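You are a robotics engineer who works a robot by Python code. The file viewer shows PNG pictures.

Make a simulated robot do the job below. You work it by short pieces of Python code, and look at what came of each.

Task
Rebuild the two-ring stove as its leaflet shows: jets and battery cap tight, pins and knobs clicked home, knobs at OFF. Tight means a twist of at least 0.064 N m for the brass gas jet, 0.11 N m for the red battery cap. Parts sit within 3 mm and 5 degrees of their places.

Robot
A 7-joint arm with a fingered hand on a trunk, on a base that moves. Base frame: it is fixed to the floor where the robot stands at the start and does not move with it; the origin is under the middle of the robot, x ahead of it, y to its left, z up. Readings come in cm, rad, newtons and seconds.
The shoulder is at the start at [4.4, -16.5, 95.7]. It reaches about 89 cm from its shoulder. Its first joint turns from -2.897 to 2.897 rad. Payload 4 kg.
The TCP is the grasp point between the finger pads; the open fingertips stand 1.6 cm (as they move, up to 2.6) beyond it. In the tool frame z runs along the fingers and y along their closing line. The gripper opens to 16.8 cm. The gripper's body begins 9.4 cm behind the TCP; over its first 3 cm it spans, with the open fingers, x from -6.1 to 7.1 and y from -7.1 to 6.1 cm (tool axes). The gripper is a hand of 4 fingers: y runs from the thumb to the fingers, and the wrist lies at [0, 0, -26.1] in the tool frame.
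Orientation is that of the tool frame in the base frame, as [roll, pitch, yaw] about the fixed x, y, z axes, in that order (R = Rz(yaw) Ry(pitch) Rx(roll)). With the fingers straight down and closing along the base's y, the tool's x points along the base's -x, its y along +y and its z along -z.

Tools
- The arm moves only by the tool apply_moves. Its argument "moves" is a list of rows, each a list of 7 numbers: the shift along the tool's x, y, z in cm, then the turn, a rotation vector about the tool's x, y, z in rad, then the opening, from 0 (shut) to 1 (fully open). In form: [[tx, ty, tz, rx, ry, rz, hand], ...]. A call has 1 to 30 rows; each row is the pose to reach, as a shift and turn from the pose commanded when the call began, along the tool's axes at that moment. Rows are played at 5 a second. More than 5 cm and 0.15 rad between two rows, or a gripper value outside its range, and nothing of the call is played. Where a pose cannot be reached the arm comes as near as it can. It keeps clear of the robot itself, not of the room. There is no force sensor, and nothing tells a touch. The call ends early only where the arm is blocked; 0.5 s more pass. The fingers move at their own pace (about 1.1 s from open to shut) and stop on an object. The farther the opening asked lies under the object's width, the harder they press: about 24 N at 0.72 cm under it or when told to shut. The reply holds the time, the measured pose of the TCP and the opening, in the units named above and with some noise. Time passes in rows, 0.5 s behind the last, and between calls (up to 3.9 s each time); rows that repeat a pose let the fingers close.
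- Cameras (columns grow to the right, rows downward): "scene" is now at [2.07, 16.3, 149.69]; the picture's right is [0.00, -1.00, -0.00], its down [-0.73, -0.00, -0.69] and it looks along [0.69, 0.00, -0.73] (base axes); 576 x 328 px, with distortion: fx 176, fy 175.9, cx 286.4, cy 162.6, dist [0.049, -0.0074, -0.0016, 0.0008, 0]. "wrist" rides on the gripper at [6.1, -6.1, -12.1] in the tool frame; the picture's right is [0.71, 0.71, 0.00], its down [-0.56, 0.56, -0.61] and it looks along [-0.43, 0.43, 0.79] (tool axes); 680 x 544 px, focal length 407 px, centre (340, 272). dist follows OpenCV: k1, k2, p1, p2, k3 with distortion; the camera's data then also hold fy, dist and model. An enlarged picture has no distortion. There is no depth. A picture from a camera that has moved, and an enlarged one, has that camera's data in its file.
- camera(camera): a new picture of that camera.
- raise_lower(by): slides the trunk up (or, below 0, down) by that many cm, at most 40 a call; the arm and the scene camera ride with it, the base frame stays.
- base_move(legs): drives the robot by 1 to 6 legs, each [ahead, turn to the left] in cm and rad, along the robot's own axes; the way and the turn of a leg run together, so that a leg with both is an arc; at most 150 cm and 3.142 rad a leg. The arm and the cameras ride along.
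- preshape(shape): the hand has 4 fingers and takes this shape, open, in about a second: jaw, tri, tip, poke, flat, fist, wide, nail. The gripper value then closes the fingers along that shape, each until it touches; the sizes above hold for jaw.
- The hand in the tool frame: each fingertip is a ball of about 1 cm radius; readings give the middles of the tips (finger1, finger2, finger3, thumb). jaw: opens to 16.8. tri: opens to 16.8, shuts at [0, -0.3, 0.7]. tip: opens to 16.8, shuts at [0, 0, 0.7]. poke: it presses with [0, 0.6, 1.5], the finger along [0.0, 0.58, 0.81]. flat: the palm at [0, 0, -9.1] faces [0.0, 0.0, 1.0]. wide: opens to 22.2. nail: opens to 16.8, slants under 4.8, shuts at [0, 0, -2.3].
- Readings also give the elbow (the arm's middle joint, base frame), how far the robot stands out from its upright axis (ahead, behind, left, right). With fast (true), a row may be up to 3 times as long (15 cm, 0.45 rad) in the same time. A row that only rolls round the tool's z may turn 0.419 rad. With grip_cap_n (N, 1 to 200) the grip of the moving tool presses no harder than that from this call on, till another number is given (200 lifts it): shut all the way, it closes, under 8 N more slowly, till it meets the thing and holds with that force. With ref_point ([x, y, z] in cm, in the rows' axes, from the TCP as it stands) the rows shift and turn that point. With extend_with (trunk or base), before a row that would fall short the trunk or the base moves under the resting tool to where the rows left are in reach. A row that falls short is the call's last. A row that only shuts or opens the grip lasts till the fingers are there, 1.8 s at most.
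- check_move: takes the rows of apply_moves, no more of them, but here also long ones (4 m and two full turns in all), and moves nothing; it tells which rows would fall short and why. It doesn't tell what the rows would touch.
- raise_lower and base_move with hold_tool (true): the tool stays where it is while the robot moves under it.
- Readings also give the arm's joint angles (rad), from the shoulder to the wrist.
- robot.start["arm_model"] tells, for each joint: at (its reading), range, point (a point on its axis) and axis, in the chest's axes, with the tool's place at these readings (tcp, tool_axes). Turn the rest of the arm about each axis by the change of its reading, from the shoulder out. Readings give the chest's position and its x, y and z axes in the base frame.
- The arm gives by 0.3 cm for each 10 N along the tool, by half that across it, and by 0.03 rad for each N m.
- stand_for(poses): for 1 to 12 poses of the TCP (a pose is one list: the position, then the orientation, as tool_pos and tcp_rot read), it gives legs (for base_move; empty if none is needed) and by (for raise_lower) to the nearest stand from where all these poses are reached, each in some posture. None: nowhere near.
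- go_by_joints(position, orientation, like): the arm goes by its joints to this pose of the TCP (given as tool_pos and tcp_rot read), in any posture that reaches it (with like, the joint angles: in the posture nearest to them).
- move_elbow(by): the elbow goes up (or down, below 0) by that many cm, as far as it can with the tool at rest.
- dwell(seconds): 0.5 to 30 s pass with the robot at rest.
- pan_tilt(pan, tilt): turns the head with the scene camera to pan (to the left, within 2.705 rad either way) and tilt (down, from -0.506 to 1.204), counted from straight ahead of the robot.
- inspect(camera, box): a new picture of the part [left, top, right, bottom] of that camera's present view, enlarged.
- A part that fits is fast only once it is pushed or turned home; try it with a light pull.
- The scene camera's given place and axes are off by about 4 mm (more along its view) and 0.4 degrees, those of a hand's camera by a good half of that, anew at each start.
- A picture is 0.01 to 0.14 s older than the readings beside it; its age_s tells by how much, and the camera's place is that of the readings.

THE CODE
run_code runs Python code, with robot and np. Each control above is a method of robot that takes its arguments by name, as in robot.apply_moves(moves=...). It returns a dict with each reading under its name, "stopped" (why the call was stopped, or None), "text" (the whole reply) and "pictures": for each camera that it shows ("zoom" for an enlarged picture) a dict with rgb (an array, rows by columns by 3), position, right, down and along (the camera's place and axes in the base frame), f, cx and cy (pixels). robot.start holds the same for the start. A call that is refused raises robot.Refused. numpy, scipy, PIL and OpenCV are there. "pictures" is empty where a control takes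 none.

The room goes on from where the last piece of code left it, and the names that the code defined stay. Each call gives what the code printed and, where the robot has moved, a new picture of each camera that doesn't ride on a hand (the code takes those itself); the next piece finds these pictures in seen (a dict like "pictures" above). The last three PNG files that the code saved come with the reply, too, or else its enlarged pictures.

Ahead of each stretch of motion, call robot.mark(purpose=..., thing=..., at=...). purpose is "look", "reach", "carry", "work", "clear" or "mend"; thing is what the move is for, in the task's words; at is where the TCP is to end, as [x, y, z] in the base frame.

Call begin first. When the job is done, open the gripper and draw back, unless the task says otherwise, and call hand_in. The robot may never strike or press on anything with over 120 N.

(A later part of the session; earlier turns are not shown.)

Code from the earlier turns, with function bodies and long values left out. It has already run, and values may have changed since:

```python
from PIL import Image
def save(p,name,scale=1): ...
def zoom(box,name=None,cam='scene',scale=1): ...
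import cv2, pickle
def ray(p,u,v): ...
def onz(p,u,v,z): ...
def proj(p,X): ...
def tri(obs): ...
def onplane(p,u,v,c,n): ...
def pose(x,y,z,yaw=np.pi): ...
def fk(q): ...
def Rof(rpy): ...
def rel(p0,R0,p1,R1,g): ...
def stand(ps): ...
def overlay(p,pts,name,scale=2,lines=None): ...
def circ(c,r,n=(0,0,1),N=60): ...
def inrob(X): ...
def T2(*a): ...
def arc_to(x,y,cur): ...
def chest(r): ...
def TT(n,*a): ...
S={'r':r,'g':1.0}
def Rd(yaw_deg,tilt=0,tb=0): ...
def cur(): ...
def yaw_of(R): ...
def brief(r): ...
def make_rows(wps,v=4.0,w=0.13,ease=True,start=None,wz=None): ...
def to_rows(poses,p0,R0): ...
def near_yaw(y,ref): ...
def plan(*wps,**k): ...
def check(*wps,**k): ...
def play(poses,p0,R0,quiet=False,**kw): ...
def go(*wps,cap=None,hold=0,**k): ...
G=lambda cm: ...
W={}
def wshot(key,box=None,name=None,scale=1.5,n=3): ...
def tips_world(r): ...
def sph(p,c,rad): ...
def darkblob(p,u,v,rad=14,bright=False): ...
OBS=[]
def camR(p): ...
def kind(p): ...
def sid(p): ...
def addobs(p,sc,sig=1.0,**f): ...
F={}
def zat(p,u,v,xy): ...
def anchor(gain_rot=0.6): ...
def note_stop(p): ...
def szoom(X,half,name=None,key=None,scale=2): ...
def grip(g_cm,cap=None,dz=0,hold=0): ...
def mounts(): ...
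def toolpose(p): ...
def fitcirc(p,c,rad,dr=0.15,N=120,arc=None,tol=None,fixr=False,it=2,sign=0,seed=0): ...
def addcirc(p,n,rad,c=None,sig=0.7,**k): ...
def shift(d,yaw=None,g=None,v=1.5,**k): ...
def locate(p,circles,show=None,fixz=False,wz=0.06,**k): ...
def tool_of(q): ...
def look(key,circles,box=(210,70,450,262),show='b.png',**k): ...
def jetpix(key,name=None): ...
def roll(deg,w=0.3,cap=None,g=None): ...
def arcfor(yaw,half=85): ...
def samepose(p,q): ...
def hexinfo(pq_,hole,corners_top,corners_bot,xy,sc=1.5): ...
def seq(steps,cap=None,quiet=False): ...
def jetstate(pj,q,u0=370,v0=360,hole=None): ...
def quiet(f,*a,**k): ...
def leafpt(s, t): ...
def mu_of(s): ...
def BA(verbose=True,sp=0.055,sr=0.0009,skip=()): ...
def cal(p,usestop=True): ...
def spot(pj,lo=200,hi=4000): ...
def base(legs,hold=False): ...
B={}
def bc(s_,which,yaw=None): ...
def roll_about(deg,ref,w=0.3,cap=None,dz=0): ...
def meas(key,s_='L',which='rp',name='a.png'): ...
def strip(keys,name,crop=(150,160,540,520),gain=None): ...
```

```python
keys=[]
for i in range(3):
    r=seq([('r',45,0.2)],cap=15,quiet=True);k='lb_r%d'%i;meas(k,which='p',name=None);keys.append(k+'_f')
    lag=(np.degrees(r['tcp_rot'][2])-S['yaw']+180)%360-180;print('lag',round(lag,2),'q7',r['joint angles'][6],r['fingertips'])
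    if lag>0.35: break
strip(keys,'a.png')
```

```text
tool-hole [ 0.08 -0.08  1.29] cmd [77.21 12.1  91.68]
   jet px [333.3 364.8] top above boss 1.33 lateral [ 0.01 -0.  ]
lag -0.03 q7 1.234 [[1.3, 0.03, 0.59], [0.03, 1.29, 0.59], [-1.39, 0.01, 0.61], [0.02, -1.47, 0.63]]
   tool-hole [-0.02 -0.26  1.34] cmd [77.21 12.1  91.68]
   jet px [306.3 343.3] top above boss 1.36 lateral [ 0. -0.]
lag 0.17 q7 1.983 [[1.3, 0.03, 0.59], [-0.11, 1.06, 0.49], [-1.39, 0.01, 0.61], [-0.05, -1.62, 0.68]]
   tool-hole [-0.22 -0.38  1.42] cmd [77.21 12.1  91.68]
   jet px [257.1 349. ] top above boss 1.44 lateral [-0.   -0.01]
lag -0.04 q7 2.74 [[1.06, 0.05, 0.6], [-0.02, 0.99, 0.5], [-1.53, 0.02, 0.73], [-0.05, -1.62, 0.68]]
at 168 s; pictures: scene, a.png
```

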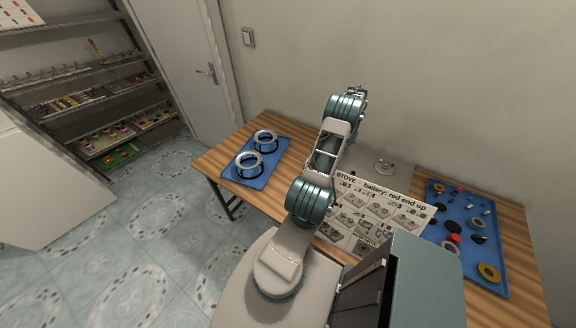

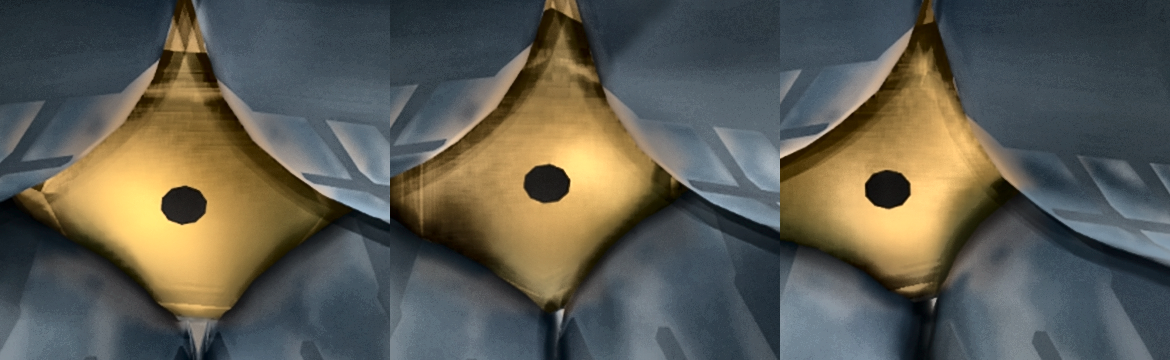

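```python
robot.mark(purpose='clear',thing='brass gas jet',at=[76.5,12,99])
r=seq([('d',[0,0,0.25]),('g',3.0),('d',[0,0,2.2])],cap=15)
q,tp,tR=look('lb_s',bc('L','rwp'),box=(220,50,460,242))
pj=wshot('lb_s_f',[300,160,380,224],'a.png',1.5,n=2);jetstate(pj,q,hole=B['L']['h'])
addcirc(W['lb_s'],'Lr',0.599,dr=0.3,fixr=True,sig=1);addcirc(W['lb_s'],'Lw',0.599,dr=0.3,fixr=True,sig=1);
```

```text
t 169.5 tcp [77.23, 12.09, 94.15] rot [3.137, -0.005, -1.011] yaw 302.1 w 3.08 stopped None
  q [1.588, -0.065, 0.733, 1.222, 0.017, 1.187, 2.737] chest [13.93, -3.56, 110.59] shoulder [29.69  4.15] elbow [49.66, 7.69, 127.81]
  tips [[2.51, -0.01, 0.69], [-0.04, 2.51, 0.58], [-2.36, 0.03, 0.63], [-0.01, -2.43, 0.59]]
   circ [80.07  9.64 90.61] d [-0.04 -0.  ] r 0.599/0.599 share 1.02
   circ [79.63 15.08 90.61] d [ 0.1  -0.14] r 0.623/0.599 share 0.41
   circ [77.13 12.15 89.11] d [ 0.02 -0.01] r 4.582/4.588 share 0.83
   shift [0.044, 0.026, 0.251]
   tool [77.252, 12.075, 94.474] axis [-0.0004, -0.0059, -1.0] cmd [77.21 12.1  94.13]
   jet px [337.3 446.5] top above boss 1.59 lateral [0.   0.02]
Lr fit [80.015, 9.642, 90.564] r 0.601 share 1.02
Lw fit [79.389, 14.861, 90.561] r 0.599 share 0.45
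at 169 s; pictures: scene, b.png, a.png
```

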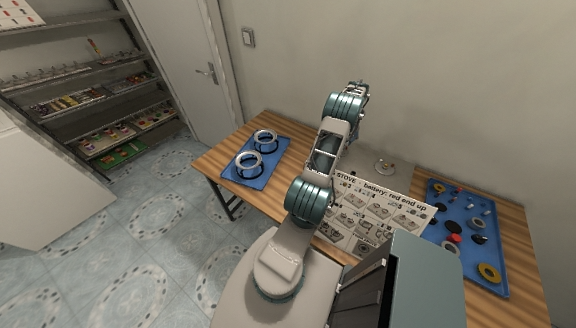

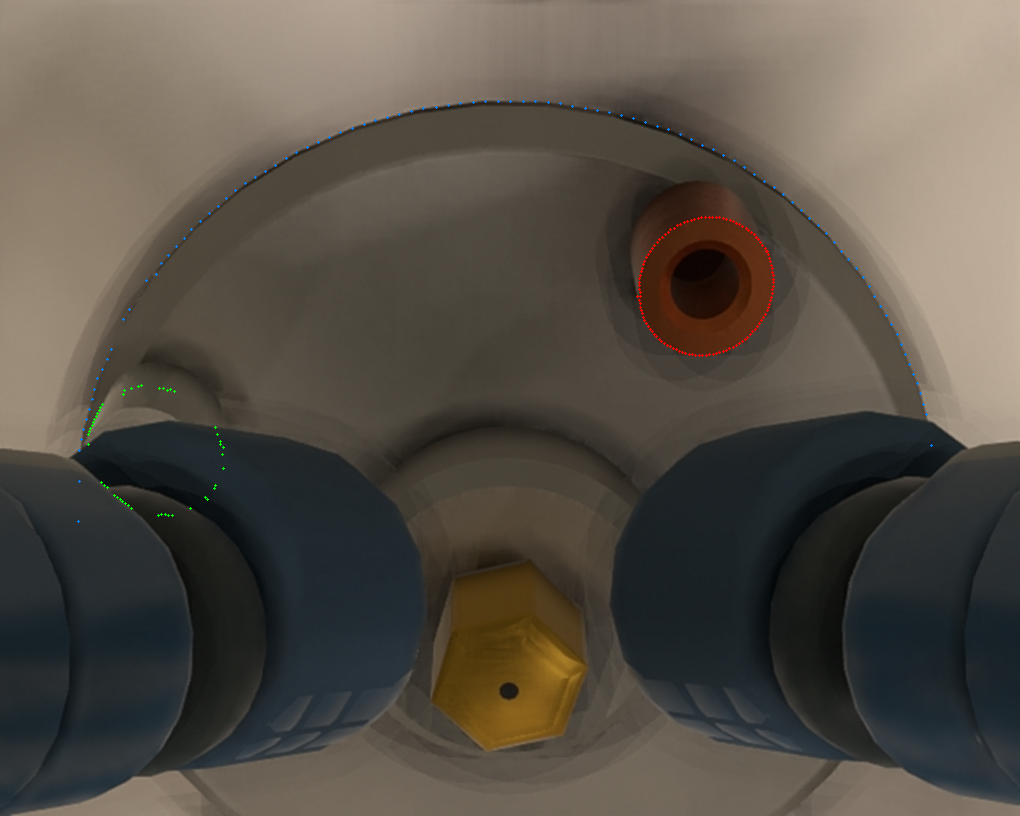

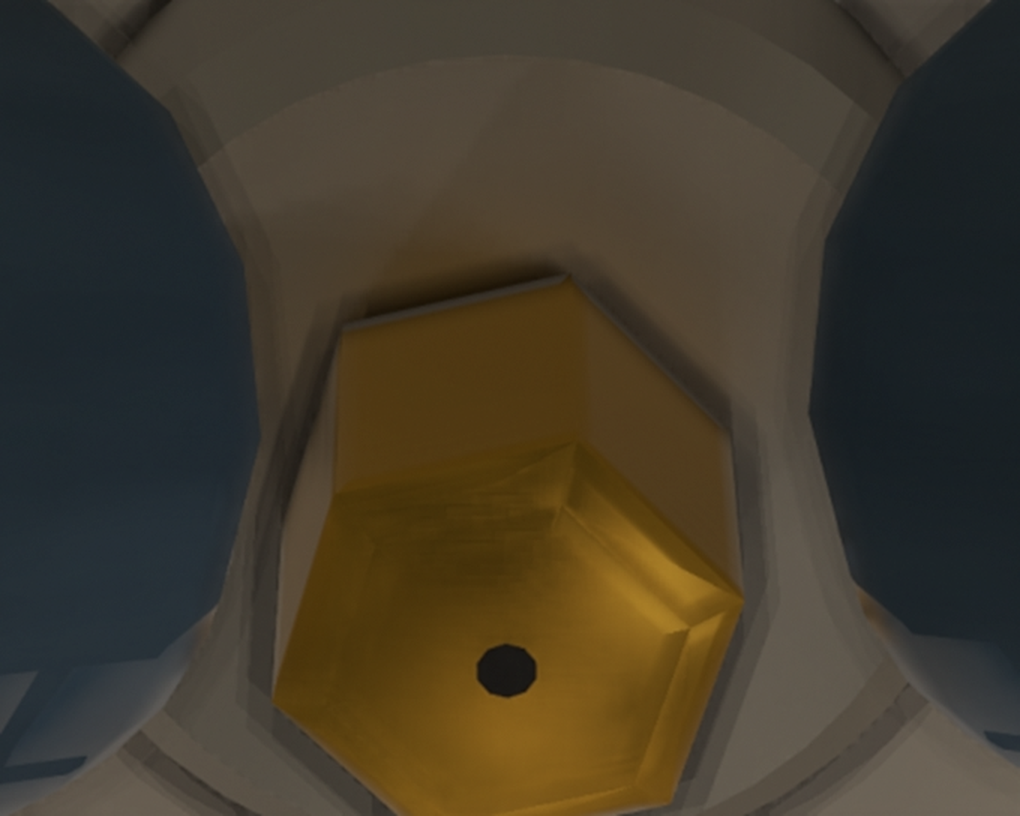

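```python
OBS.pop()
q=quiet(locate,W['lb_s'],bc('L','rp'),dr=0.25);jetstate(W['lb_s_f'],q,hole=B['L']['h'])
robot.mark(purpose='reach',thing='pins',at=[84.7,-41.0,84.2])
r=go(([77.0,12.1,97],-45,G(3.0)),([75.5,11,99.5],10,G(3.0)))
leg=arc_to(16.7,-39.2,chest(r));print(leg)
r=base([leg])
```

```text
jet px [337.3 446.5] top above boss 1.32 lateral [-0.   -0.01]
t 172.1 tcp [75.36, 11.09, 99.53] rot [-3.139, 0.003, 0.176] yaw 10.1 w 3.08 stopped None
  q [1.737, -0.243, 0.616, 1.229, -0.007, 1.299, 1.602] chest [13.94, -3.58, 110.61] shoulder [29.78  1.66] elbow [47.68, 5.12, 129.9]
  tips [[2.51, -0.01, 0.69], [-0.04, 2.51, 0.58], [-2.36, 0.03, 0.63], [-0.01, -2.43, 0.59]]
[-35.73913892041775, -0.09114760810169287]
t 174.6 tcp [79.23, -30.5, 99.55] rot [3.141, 0.004, 0.074] yaw 4.2 w 3.08 stopped None
  q [1.737, -0.244, 0.616, 1.23, 0.002, 1.297, 1.597] chest [16.59, -38.75, 110.62] shoulder [ 32.87 -35.12] elbow [50.62, -33.06, 129.9]
  tips [[2.51, -0.01, 0.69], [0.01, 2.4, 0.59], [-2.36, 0.03, 0.63], [-0.01, -2.43, 0.59]]
  base [16.59, -38.75, 1.594] heading 91.3
at 175 s; pictures: scene
```

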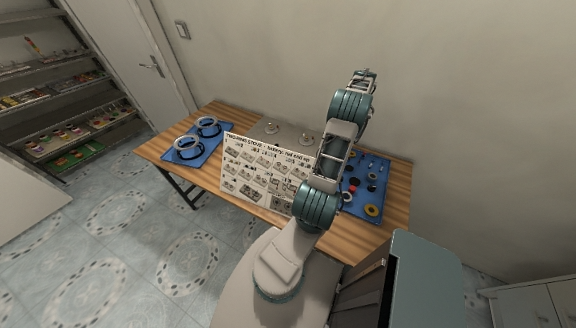

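```python
S['g']=G(3.0)
R1=F['r1'].copy()
r=go(([82.5,-34,95],85,G(3.0)),([R1[0]-0.1,R1[1],89],139,G(3.0)))
p=wshot('r1a',name='a.png');note_stop(p)
overlay(cal(p),[np.array([F[k] for k in ('r1','r2','w1','bat','ringS','capS')])],'a.png',1.5)
p=wshot('r1a_z',[290,150,390,230],'b.png',1.5)
```

```text
t 178.9 tcp [84.19, -35.42, 88.95] rot [-3.138, -0.002, 2.429] yaw 139.2 w 3.08 stopped None
  q [1.963, -0.435, 1.023, 0.894, 0.003, 1.229, -0.796] chest [16.57, -38.83, 110.73] shoulder [ 31.9  -38.82] elbow [56.09, -37.26, 121.19]
  tips [[2.51, -0.01, 0.69], [0.01, 2.4, 0.59], [-2.36, 0.03, 0.63], [-0.01, -2.43, 0.59]]
at 179 s; pictures: scene, a.png, b.png
```

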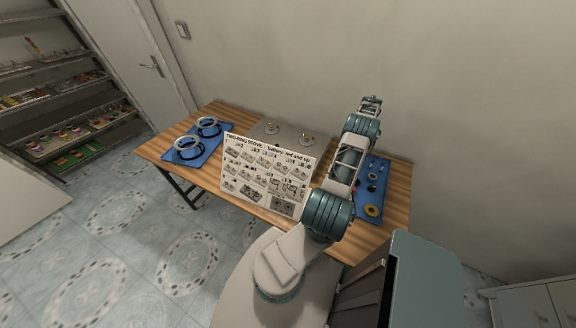

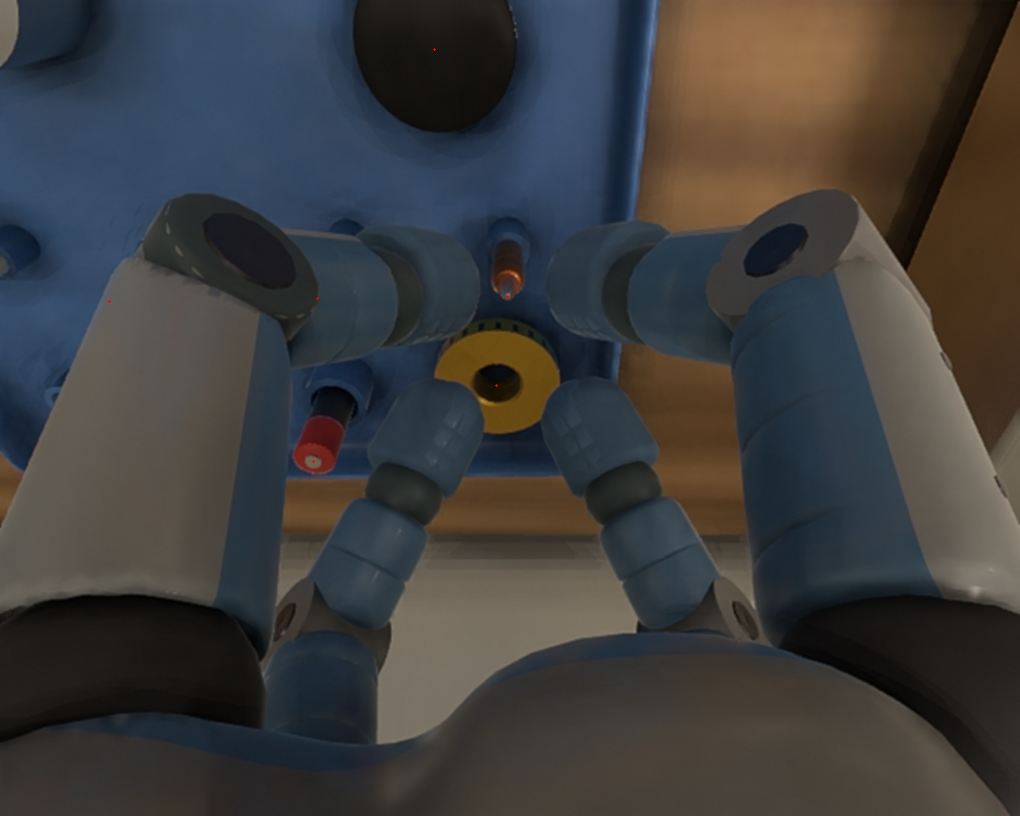

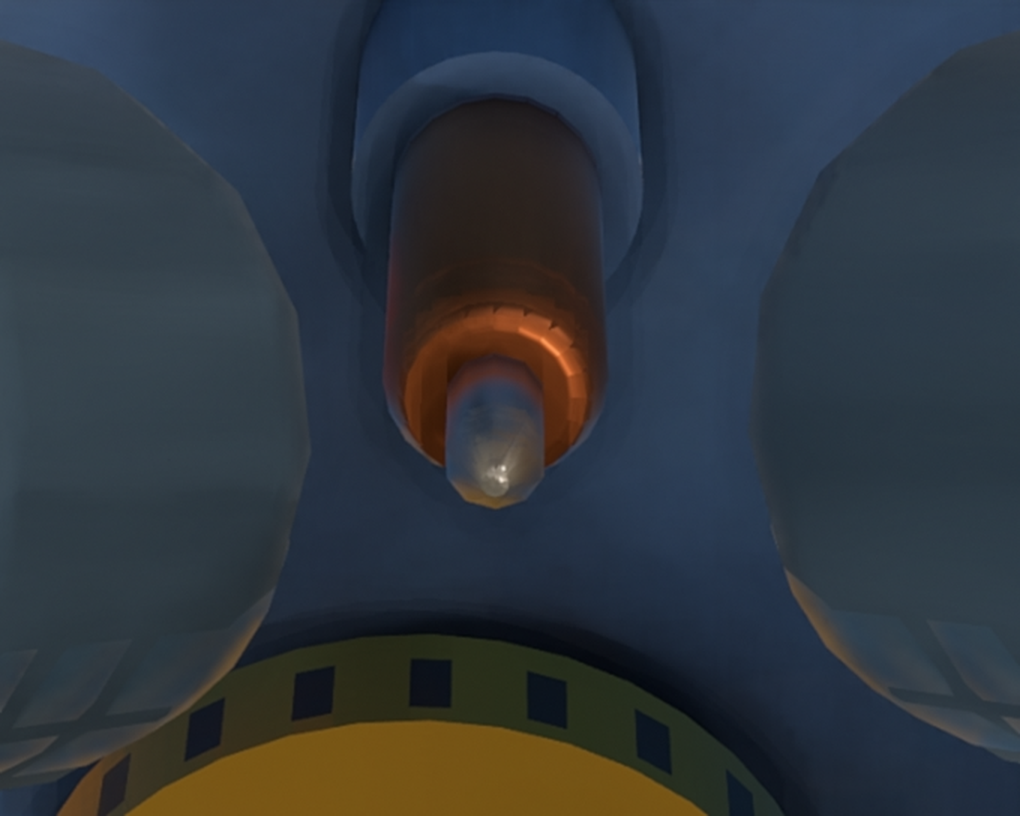

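```python
q=cal(W['r1a_z'])
c,rr,sh,pts=fitcirc(q,np.r_[R1[:2],82.27],0.7,dr=0.15,arc=(100,270),fixr=True);print('post',c,rr,sh)
print('tip z',zat(q,496/1.5,483/1.5,c),onz(q,496/1.5,483/1.5,85.25))
overlay(q,[pts,circ(np.r_[c[:2],82.27],0.5),circ(np.r_[c[:2],84.3],0.5),circ(np.r_[c[:2],84.55],0.4)],'b.png',1.5)
addobs(W['r1a_z'],1.5,3,r1=(496,483));addobs(W['r1a'],1.5,1,bat=(314,462),ringS=(497,383))
tp,tR=tool_of(q);d=np.r_[c[:2],84.4]-tp;print(d)
p0=S['cmd'][0].copy()
r=go((p0+[d[0],d[1],-2.0],139,G(3.0)),(p0+d,139,G(3.0)),v=1.6)
pj=wshot('r1b_f',[300,190,380,270],'a.png',1.5,n=2);note_stop(pj)
q=cal(pj);c,rr,sh,pts=fitcirc(q,np.r_[c[:2],82.27],0.7,dr=0.25,arc=(100,270),fixr=True);print(c-tool_of(q)[0],sh,tool_of(q)[0])
```

```text
post [ 84.26 -35.56  82.27] 0.7013907962896375 0.8
tip z 85.23449576237319 [ 84.25 -35.55  85.25]
[ 0.11 -0.13 -4.55]
t 180.2 tcp [84.34, -35.76, 84.36] rot [-3.137, -0.003, 2.425] yaw 138.9 w 3.08 stopped None
  q [1.957, -0.419, 1.1, 0.909, 0.003, 1.134, -0.801] chest [16.56, -38.83, 110.73] shoulder [ 31.93 -38.73] elbow [56.97, -37.0, 119.68]
  tips [[2.51, -0.01, 0.69], [0.01, 2.4, 0.59], [-2.36, 0.03, 0.63], [-0.01, -2.43, 0.59]]
[-0.07  0.18 -2.09] 0.825 [ 84.29 -35.74  84.36]
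at 180 s; pictures: scene, b.png, a.png
```

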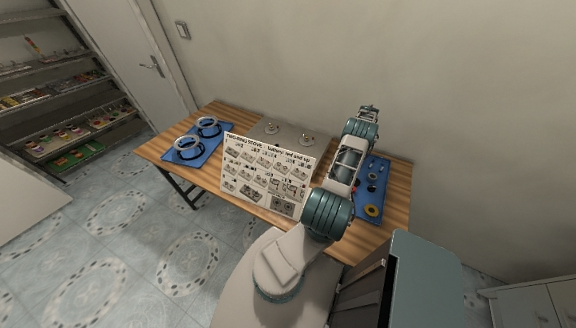

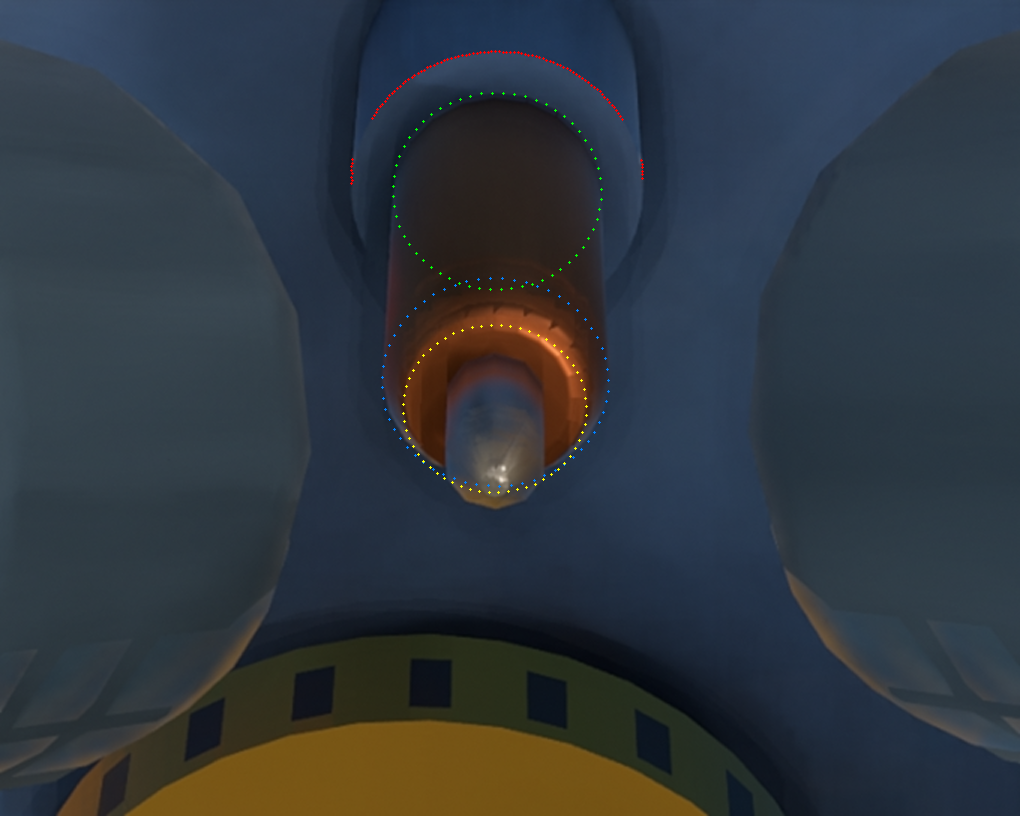

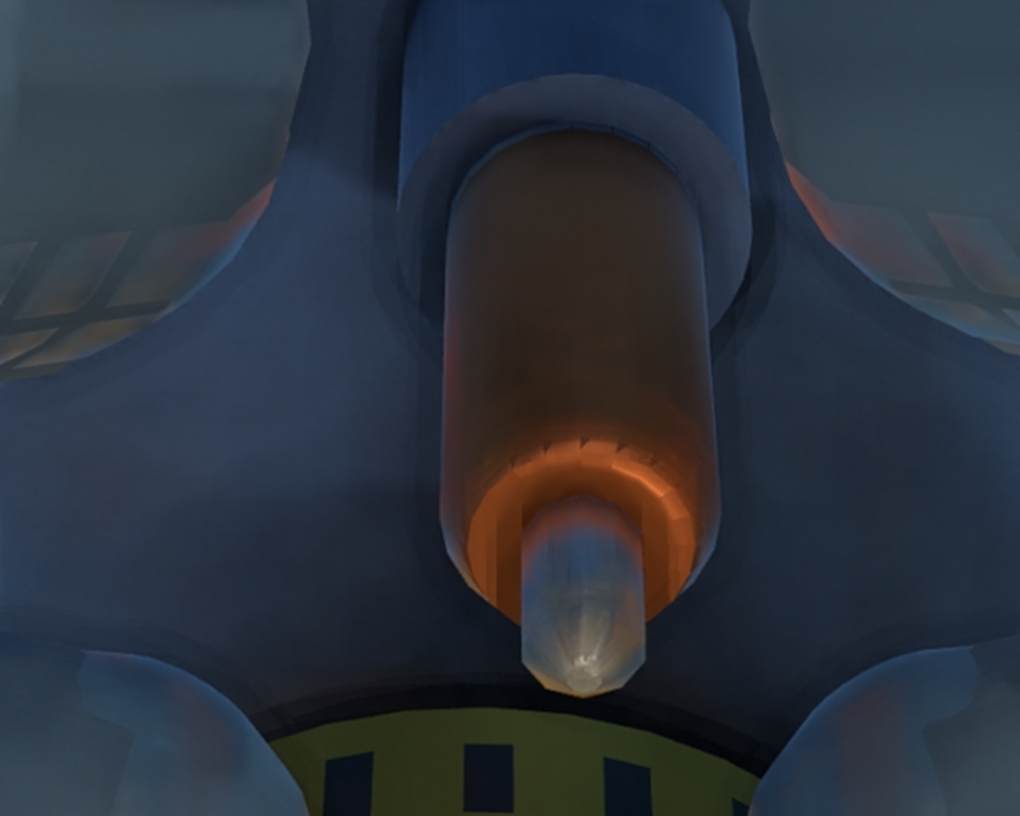

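```python
r=seq([('d',[-0.04,0.13,-0.1]),('g',0)],cap=15)
pj=wshot('r1c_f',[300,200,380,280],'a.png',1.5,n=2);note_stop(pj)
robot.mark(purpose='carry',thing='pins',at=[81.83,-13.27,92.6])
p0=S['cmd'][0].copy()
r=go((p0+[0,0,1.0],139,0),(p0+[0,0,2.2],139,0),(p0+[-0.2,0.5,6.0],136,0),([82.5,-24,97],112,0),([81.85,-13.3,98],94.5,0))
pj=wshot('r1d_f',[300,200,380,280],'b.png',1.5,n=2);note_stop(pj)
p=wshot('r1d',[200,20,480,244],'c.png')
```

```text
t 181.9 tcp [84.22, -35.57, 84.39] rot [-3.137, -0.003, 2.425] yaw 138.9 w 0.63 stopped None
  q [1.957, -0.422, 1.1, 0.916, 0.003, 1.129, -0.798] chest [16.57, -38.83, 110.73] shoulder [ 31.94 -38.73] elbow [56.7, -37.29, 119.56]
  tips [[1.14, -0.04, 0.65], [-0.06, 1.3, 0.57], [-1.4, 0.02, 0.62], [0.02, -1.06, 0.59]]
t 184.2 tcp [81.69, -13.11, 98.06] rot [3.141, 0.001, 1.652] yaw 94.7 w 0.69 stopped None
  q [1.555, -0.337, 0.953, 0.702, 0.03, 1.489, 0.265] chest [16.58, -38.84, 110.64] shoulder [ 33.02 -32.19] elbow [54.65, -23.3, 123.07]
  tips [[0.94, -0.02, 0.6], [-0.06, 1.3, 0.57], [-1.13, -0.05, 0.66], [0.02, -1.06, 0.59]]
at 184 s; pictures: scene, a.png, b.png, c.png
```

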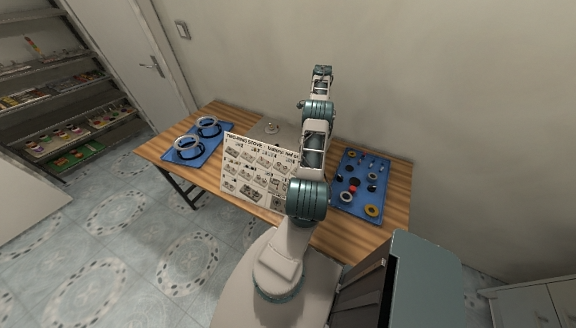

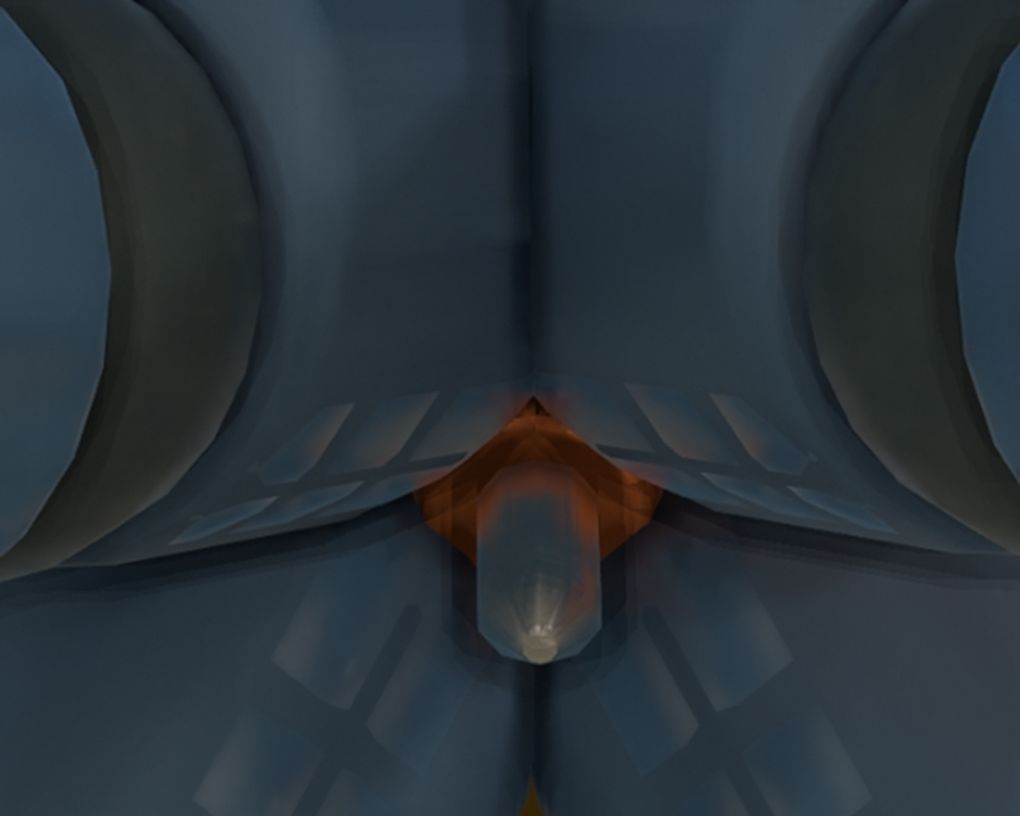

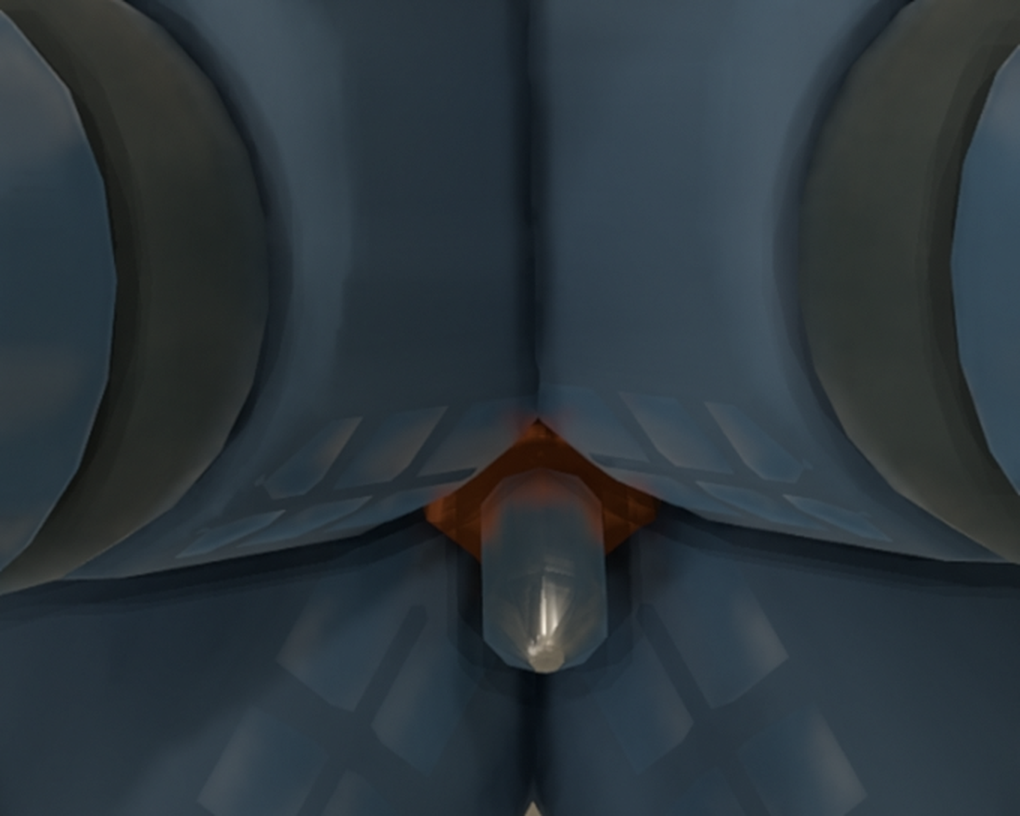

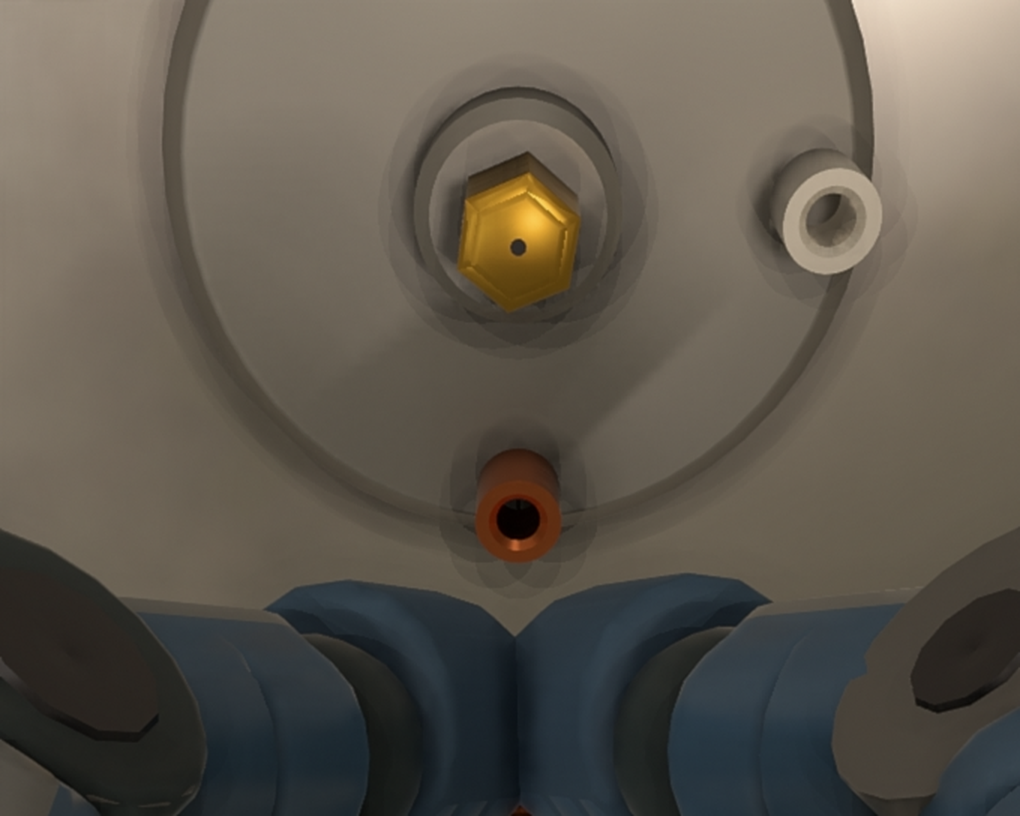

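```python
def inhand(pj,uv,Xw,sc=1.5):
    "tool-frame place of a point whose world place Xw was known at the grasp"
    q=cal(pj);tp,tR=tool_of(q);o,d=ray(q,uv[0]/sc,uv[1]/sc)
    X=o+d*((np.array(Xw)-o)@d);print('   ray miss',(X-Xw).round(2));return tR.T@(X-tp)
def slide(pj,uv,xt,sc=1.5):
    "update the tool-frame point from a later picture, keeping its depth along the tool"
    q=cal(pj);tp,tR=tool_of(q);o,d=ray(q,uv[0]/sc,uv[1]/sc);o=tR.T@(o-tp);d=tR.T@d
    return o+d*(xt[2]-o[2])/d[2]
pt_=inhand(W['r1c_f'],(539,650),[84.26,-35.56,85.25]);print(pt_);pt_=slide(W['r1d_f'],(546,658),pt_);print(pt_)
q=locate(W['r1d'],bc('R','rw')+[(B['R']['pl'],4.588,dict(dr=0.25,fixr=True))],dr=0.25);tp,tR=tool_of(q)
d=B['R']['r']-(tp+tR@pt_);print(tp,d,tR[:,2].round(4).tolist())
print('jet top',zat(q,518/1.5,247/1.5,B['R']['h']),onz(q,518/1.5,247/1.5,91.76))
r=shift([d[0],d[1],94.15-tp[2]])
def fullpl(s_,yaw=None):
    return (B[s_]['pl'],4.588,dict(dr=0.25,fixr=True,N=200))
q,tp,tR=look('r1e',bc('R','w')+[fullpl('R')],box=(190,0,500,248));print('tip-socket',tp+tR@pt_-B['R']['r'])
```

```text
ray miss [0.13 0.03 0.1 ]
[-0.09  0.14 -0.98]
[-0.1   0.18 -0.98]
   circ [ 81.83 -13.27  90.61] d [-0.04 -0.05] r 0.599/0.599 share 1.00
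   circ [81.39 -7.84 90.61] d [-0.03 -0.06] r 0.602/0.599 share 1.00
   circ [ 78.89 -10.76  89.11] d [-0.02 -0.07] r 4.594/4.588 share 0.50
   shift [0.038, 0.054, -0.024]
[ 81.69 -13.17  98.04] [-0.05 -0.01 -8.41] [-0.0006, -0.0022, -1.0]
jet top 91.75790705578606 [ 78.9  -10.76  91.76]
t 185.5 tcp [81.69, -13.33, 93.94] rot [3.141, 0.001, 1.653] yaw 94.7 w 0.63 stopped None
  q [1.587, -0.375, 0.972, 0.806, 0.01, 1.365, 0.288] chest [16.58, -38.83, 110.64] shoulder [ 33.03 -32.72] elbow [54.91, -23.85, 122.57]
  tips [[0.94, -0.02, 0.6], [-0.06, 1.3, 0.57], [-1.13, -0.05, 0.66], [0.02, -1.06, 0.59]]
   circ [81.39 -7.84 90.61] d [ 0.01 -0.04] r 0.602/0.599 share 0.97
   circ [ 78.89 -10.76  89.11] d [ 0.02 -0.05] r 4.594/4.588 share 0.50
   shift [-0.005, 0.044, -0.021]
   tool [81.693, -13.253, 93.957] axis [-0.0001, -0.0015, -1.0] cmd [ 81.8  -13.31  94.11]
tip-socket [ 0.05 -0.06  4.32]
at 185 s; pictures: scene, b.png
```

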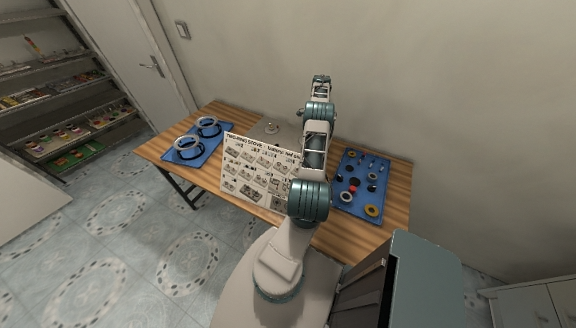

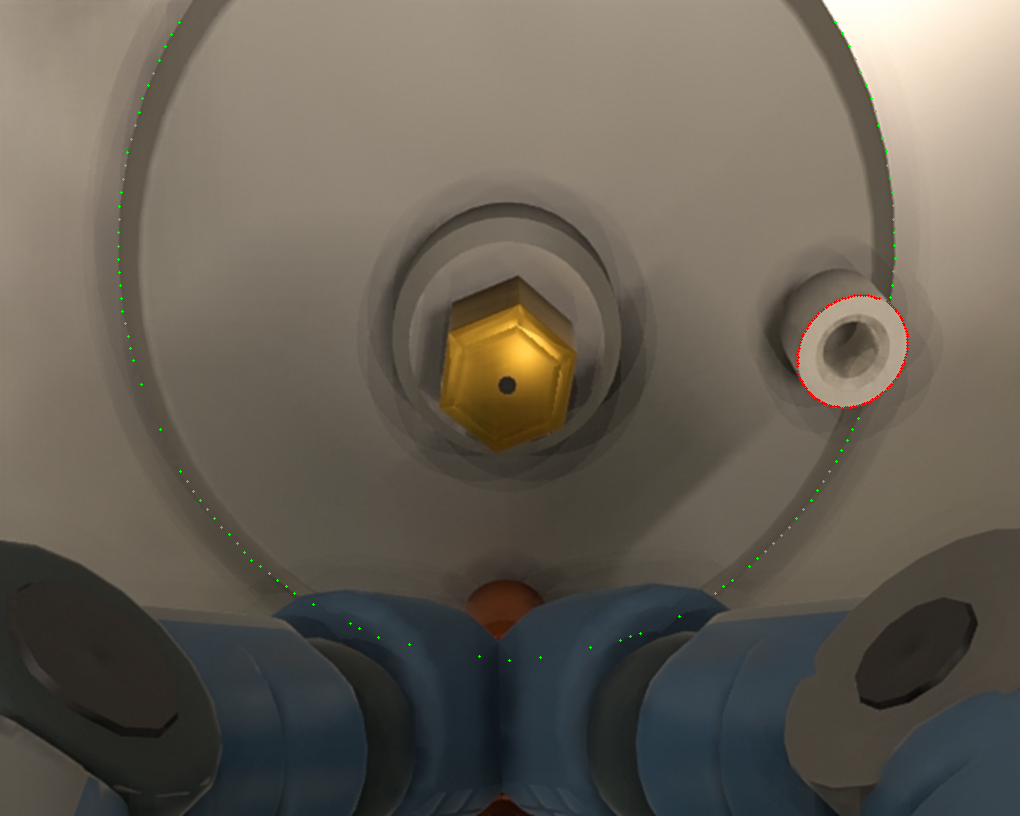

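```python
def tipz(pj,q,xy,guess):
    "height of the pin's tip over the socket, the pin being on the socket's axis"
    pq_=samepose(pj,q);z=zat(pq_,guess[0]/1.5,guess[1]/1.5,xy);return z-xy[2],(onz(pq_,guess[0]/1.5,guess[1]/1.5,z)-xy)[:2]
r=seq([('d',[-0.03,0.04,-0.25]),('d',[0,0,-1.05],0.35)],cap=15)
q,tp,tR=look('r1f',bc('R','w')+[fullpl('R')],box=(190,0,500,248));print('tip-socket',tp+tR@pt_-B['R']['r'])
pj=wshot('r1f_f',[300,200,380,280],'a.png',1.5,n=2)
```

```text
t 186.7 tcp [81.75, -13.07, 93.07] rot [3.138, 0.0, 1.648] yaw 94.4 w 0.64 stopped None
  q [1.588, -0.377, 0.981, 0.824, 0.005, 1.335, 0.3] chest [16.53, -38.83, 110.66] shoulder [ 32.98 -32.73] elbow [55.18, -24.0, 122.35]
  tips [[0.94, -0.02, 0.6], [-0.06, 1.3, 0.57], [-1.25, 0.04, 0.52], [0.02, -1.06, 0.59]]
   circ [81.39 -7.84 90.61] d [-0.01  0.04] r 0.603/0.599 share 0.97
   circ [ 78.89 -10.76  89.11] d [-0.01  0.03] r 4.605/4.588 share 0.47
   shift [0.029, -0.041, -0.062]
   tool [81.743, -13.169, 93.065] axis [0.0029, 0.0001, -1.0] cmd [ 81.77 -13.27  92.81]
tip-socket [0.1  0.02 3.43]
at 187 s; pictures: scene, b.png, a.png
```

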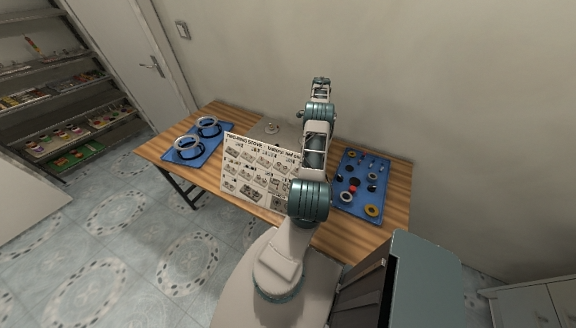

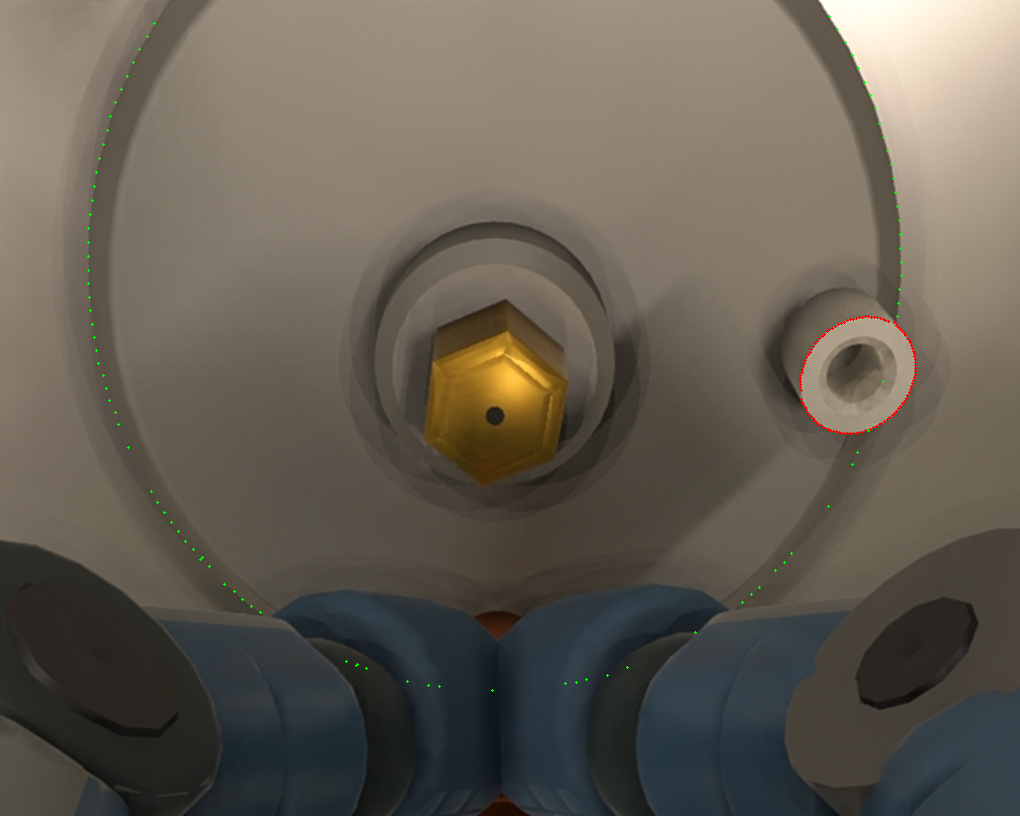

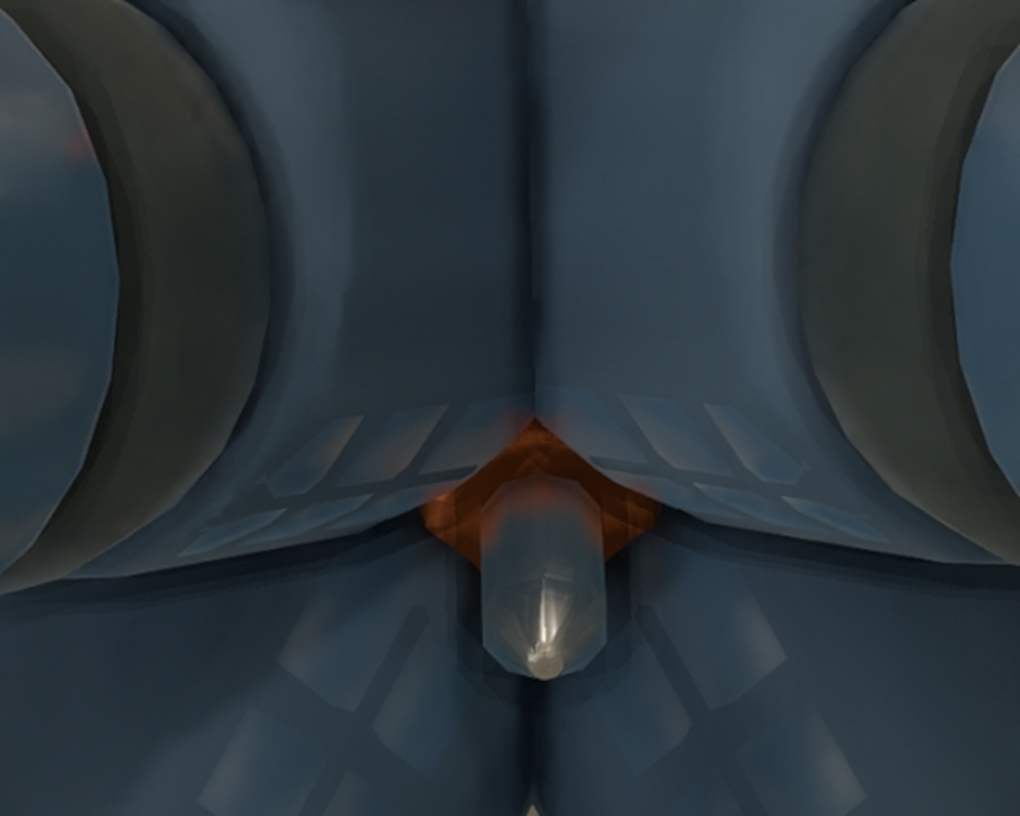

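```python
robot.mark(purpose='work',thing='pins',at=[81.8,-13.25,92.6])
r=seq([('d',[0,0,-0.6],0.2)],cap=15)
q,tp,tR=look('r1g',bc('R','w')+[fullpl('R')],box=(190,0,500,248));print('tip-socket',tp+tR@pt_-B['R']['r'])
pj=wshot('r1g_f',[300,200,380,280],'a.png',1.5,n=2)
```

```text
t 187.5 tcp [81.77, -13.21, 92.55] rot [3.14, 0.001, 1.645] yaw 94.3 w 0.68 stopped None
  q [1.587, -0.375, 0.991, 0.824, 0.007, 1.326, 0.3] chest [16.51, -38.75, 110.75] shoulder [ 32.97 -32.63] elbow [55.27, -23.73, 122.23]
  tips [[0.94, -0.02, 0.6], [-0.06, 1.3, 0.57], [-1.25, 0.04, 0.52], [0.02, -1.06, 0.59]]
   circ [81.39 -7.84 90.61] d [-0.06 -0.02] r 0.601/0.599 share 0.97
   circ [ 78.89 -10.76  89.11] d [-0.04 -0.03] r 4.592/4.588 share 0.44
   shift [0.054, 0.024, -0.011]
   tool [81.761, -13.147, 92.557] axis [0.0016, -0.0019, -1.0] cmd [ 81.77 -13.27  92.21]
tip-socket [0.12 0.04 2.92]
at 187 s; pictures: scene, b.png, a.png
```

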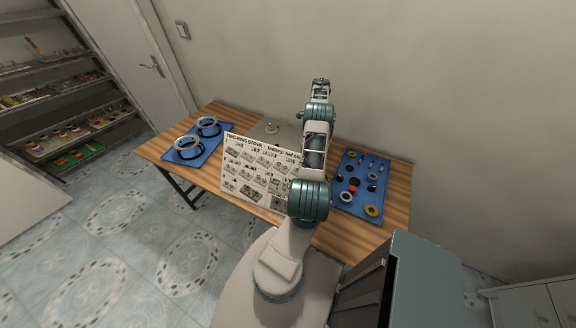

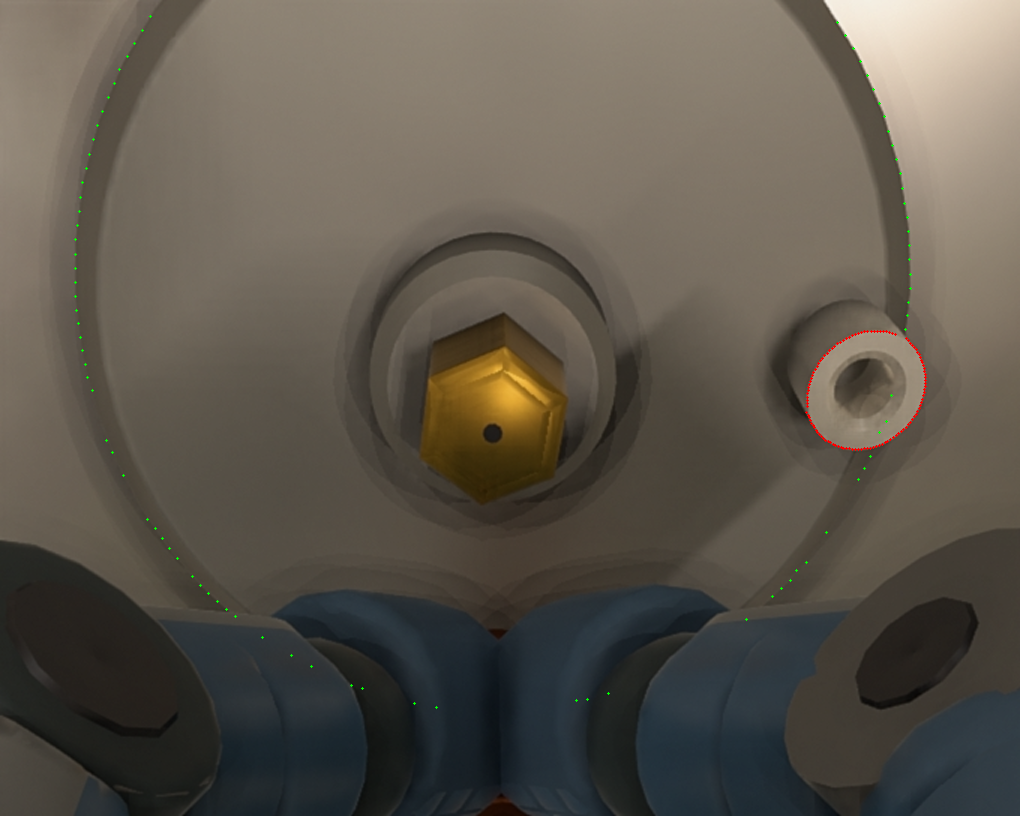

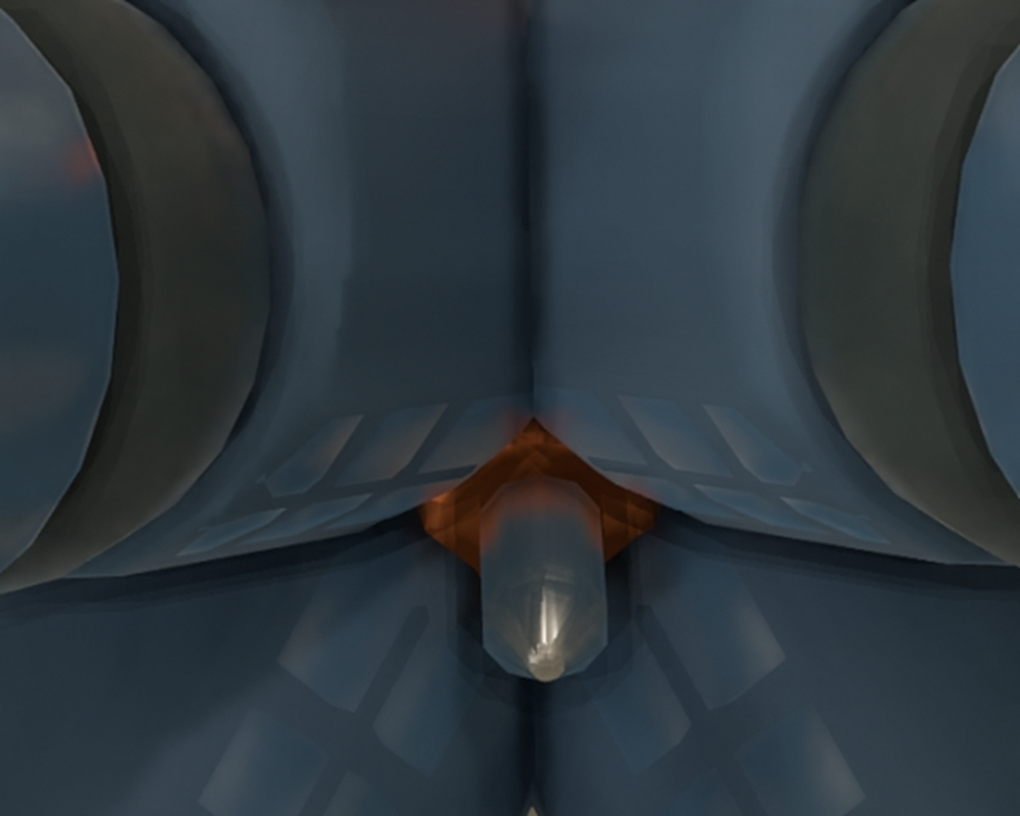

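```python
r=seq([('d',[0,0,-0.25])],cap=15,quiet=True)
q,tp,tR=quiet(look,'r1h',bc('R','w')+[fullpl('R')],box=(190,0,500,248),show=None);print('pressed',tp,S['cmd'][0])
r=seq([('d',[0,0,1.1],0.4)],cap=15)
q,tp,tR=quiet(look,'r1i',bc('R','w')+[fullpl('R')],box=(190,0,500,248),show=None);print('pulled',tp,S['cmd'][0],'tip-socket',tp+tR@pt_-B['R']['r'])
pj=wshot('r1i_f',[300,200,380,280],'a.png',1.5,n=2)
```

```text
pressed [ 81.74 -13.15  92.53] [ 81.77 -13.27  91.96]
t 188.9 tcp [81.87, -13.13, 92.85] rot [-3.138, 0.001, 1.645] yaw 94.3 w 0.68 stopped None
  q [1.583, -0.37, 0.983, 0.827, 0.007, 1.335, 0.298] chest [16.61, -38.79, 110.68] shoulder [ 33.06 -32.61] elbow [55.07, -23.68, 122.21]
  tips [[0.94, -0.02, 0.6], [-0.06, 1.3, 0.57], [-1.18, 0.02, 0.53], [0.02, -1.06, 0.59]]
pulled [ 81.74 -13.17  92.79] [ 81.77 -13.27  93.06] tip-socket [0.1  0.02 3.16]
at 189 s; pictures: scene, a.png
```

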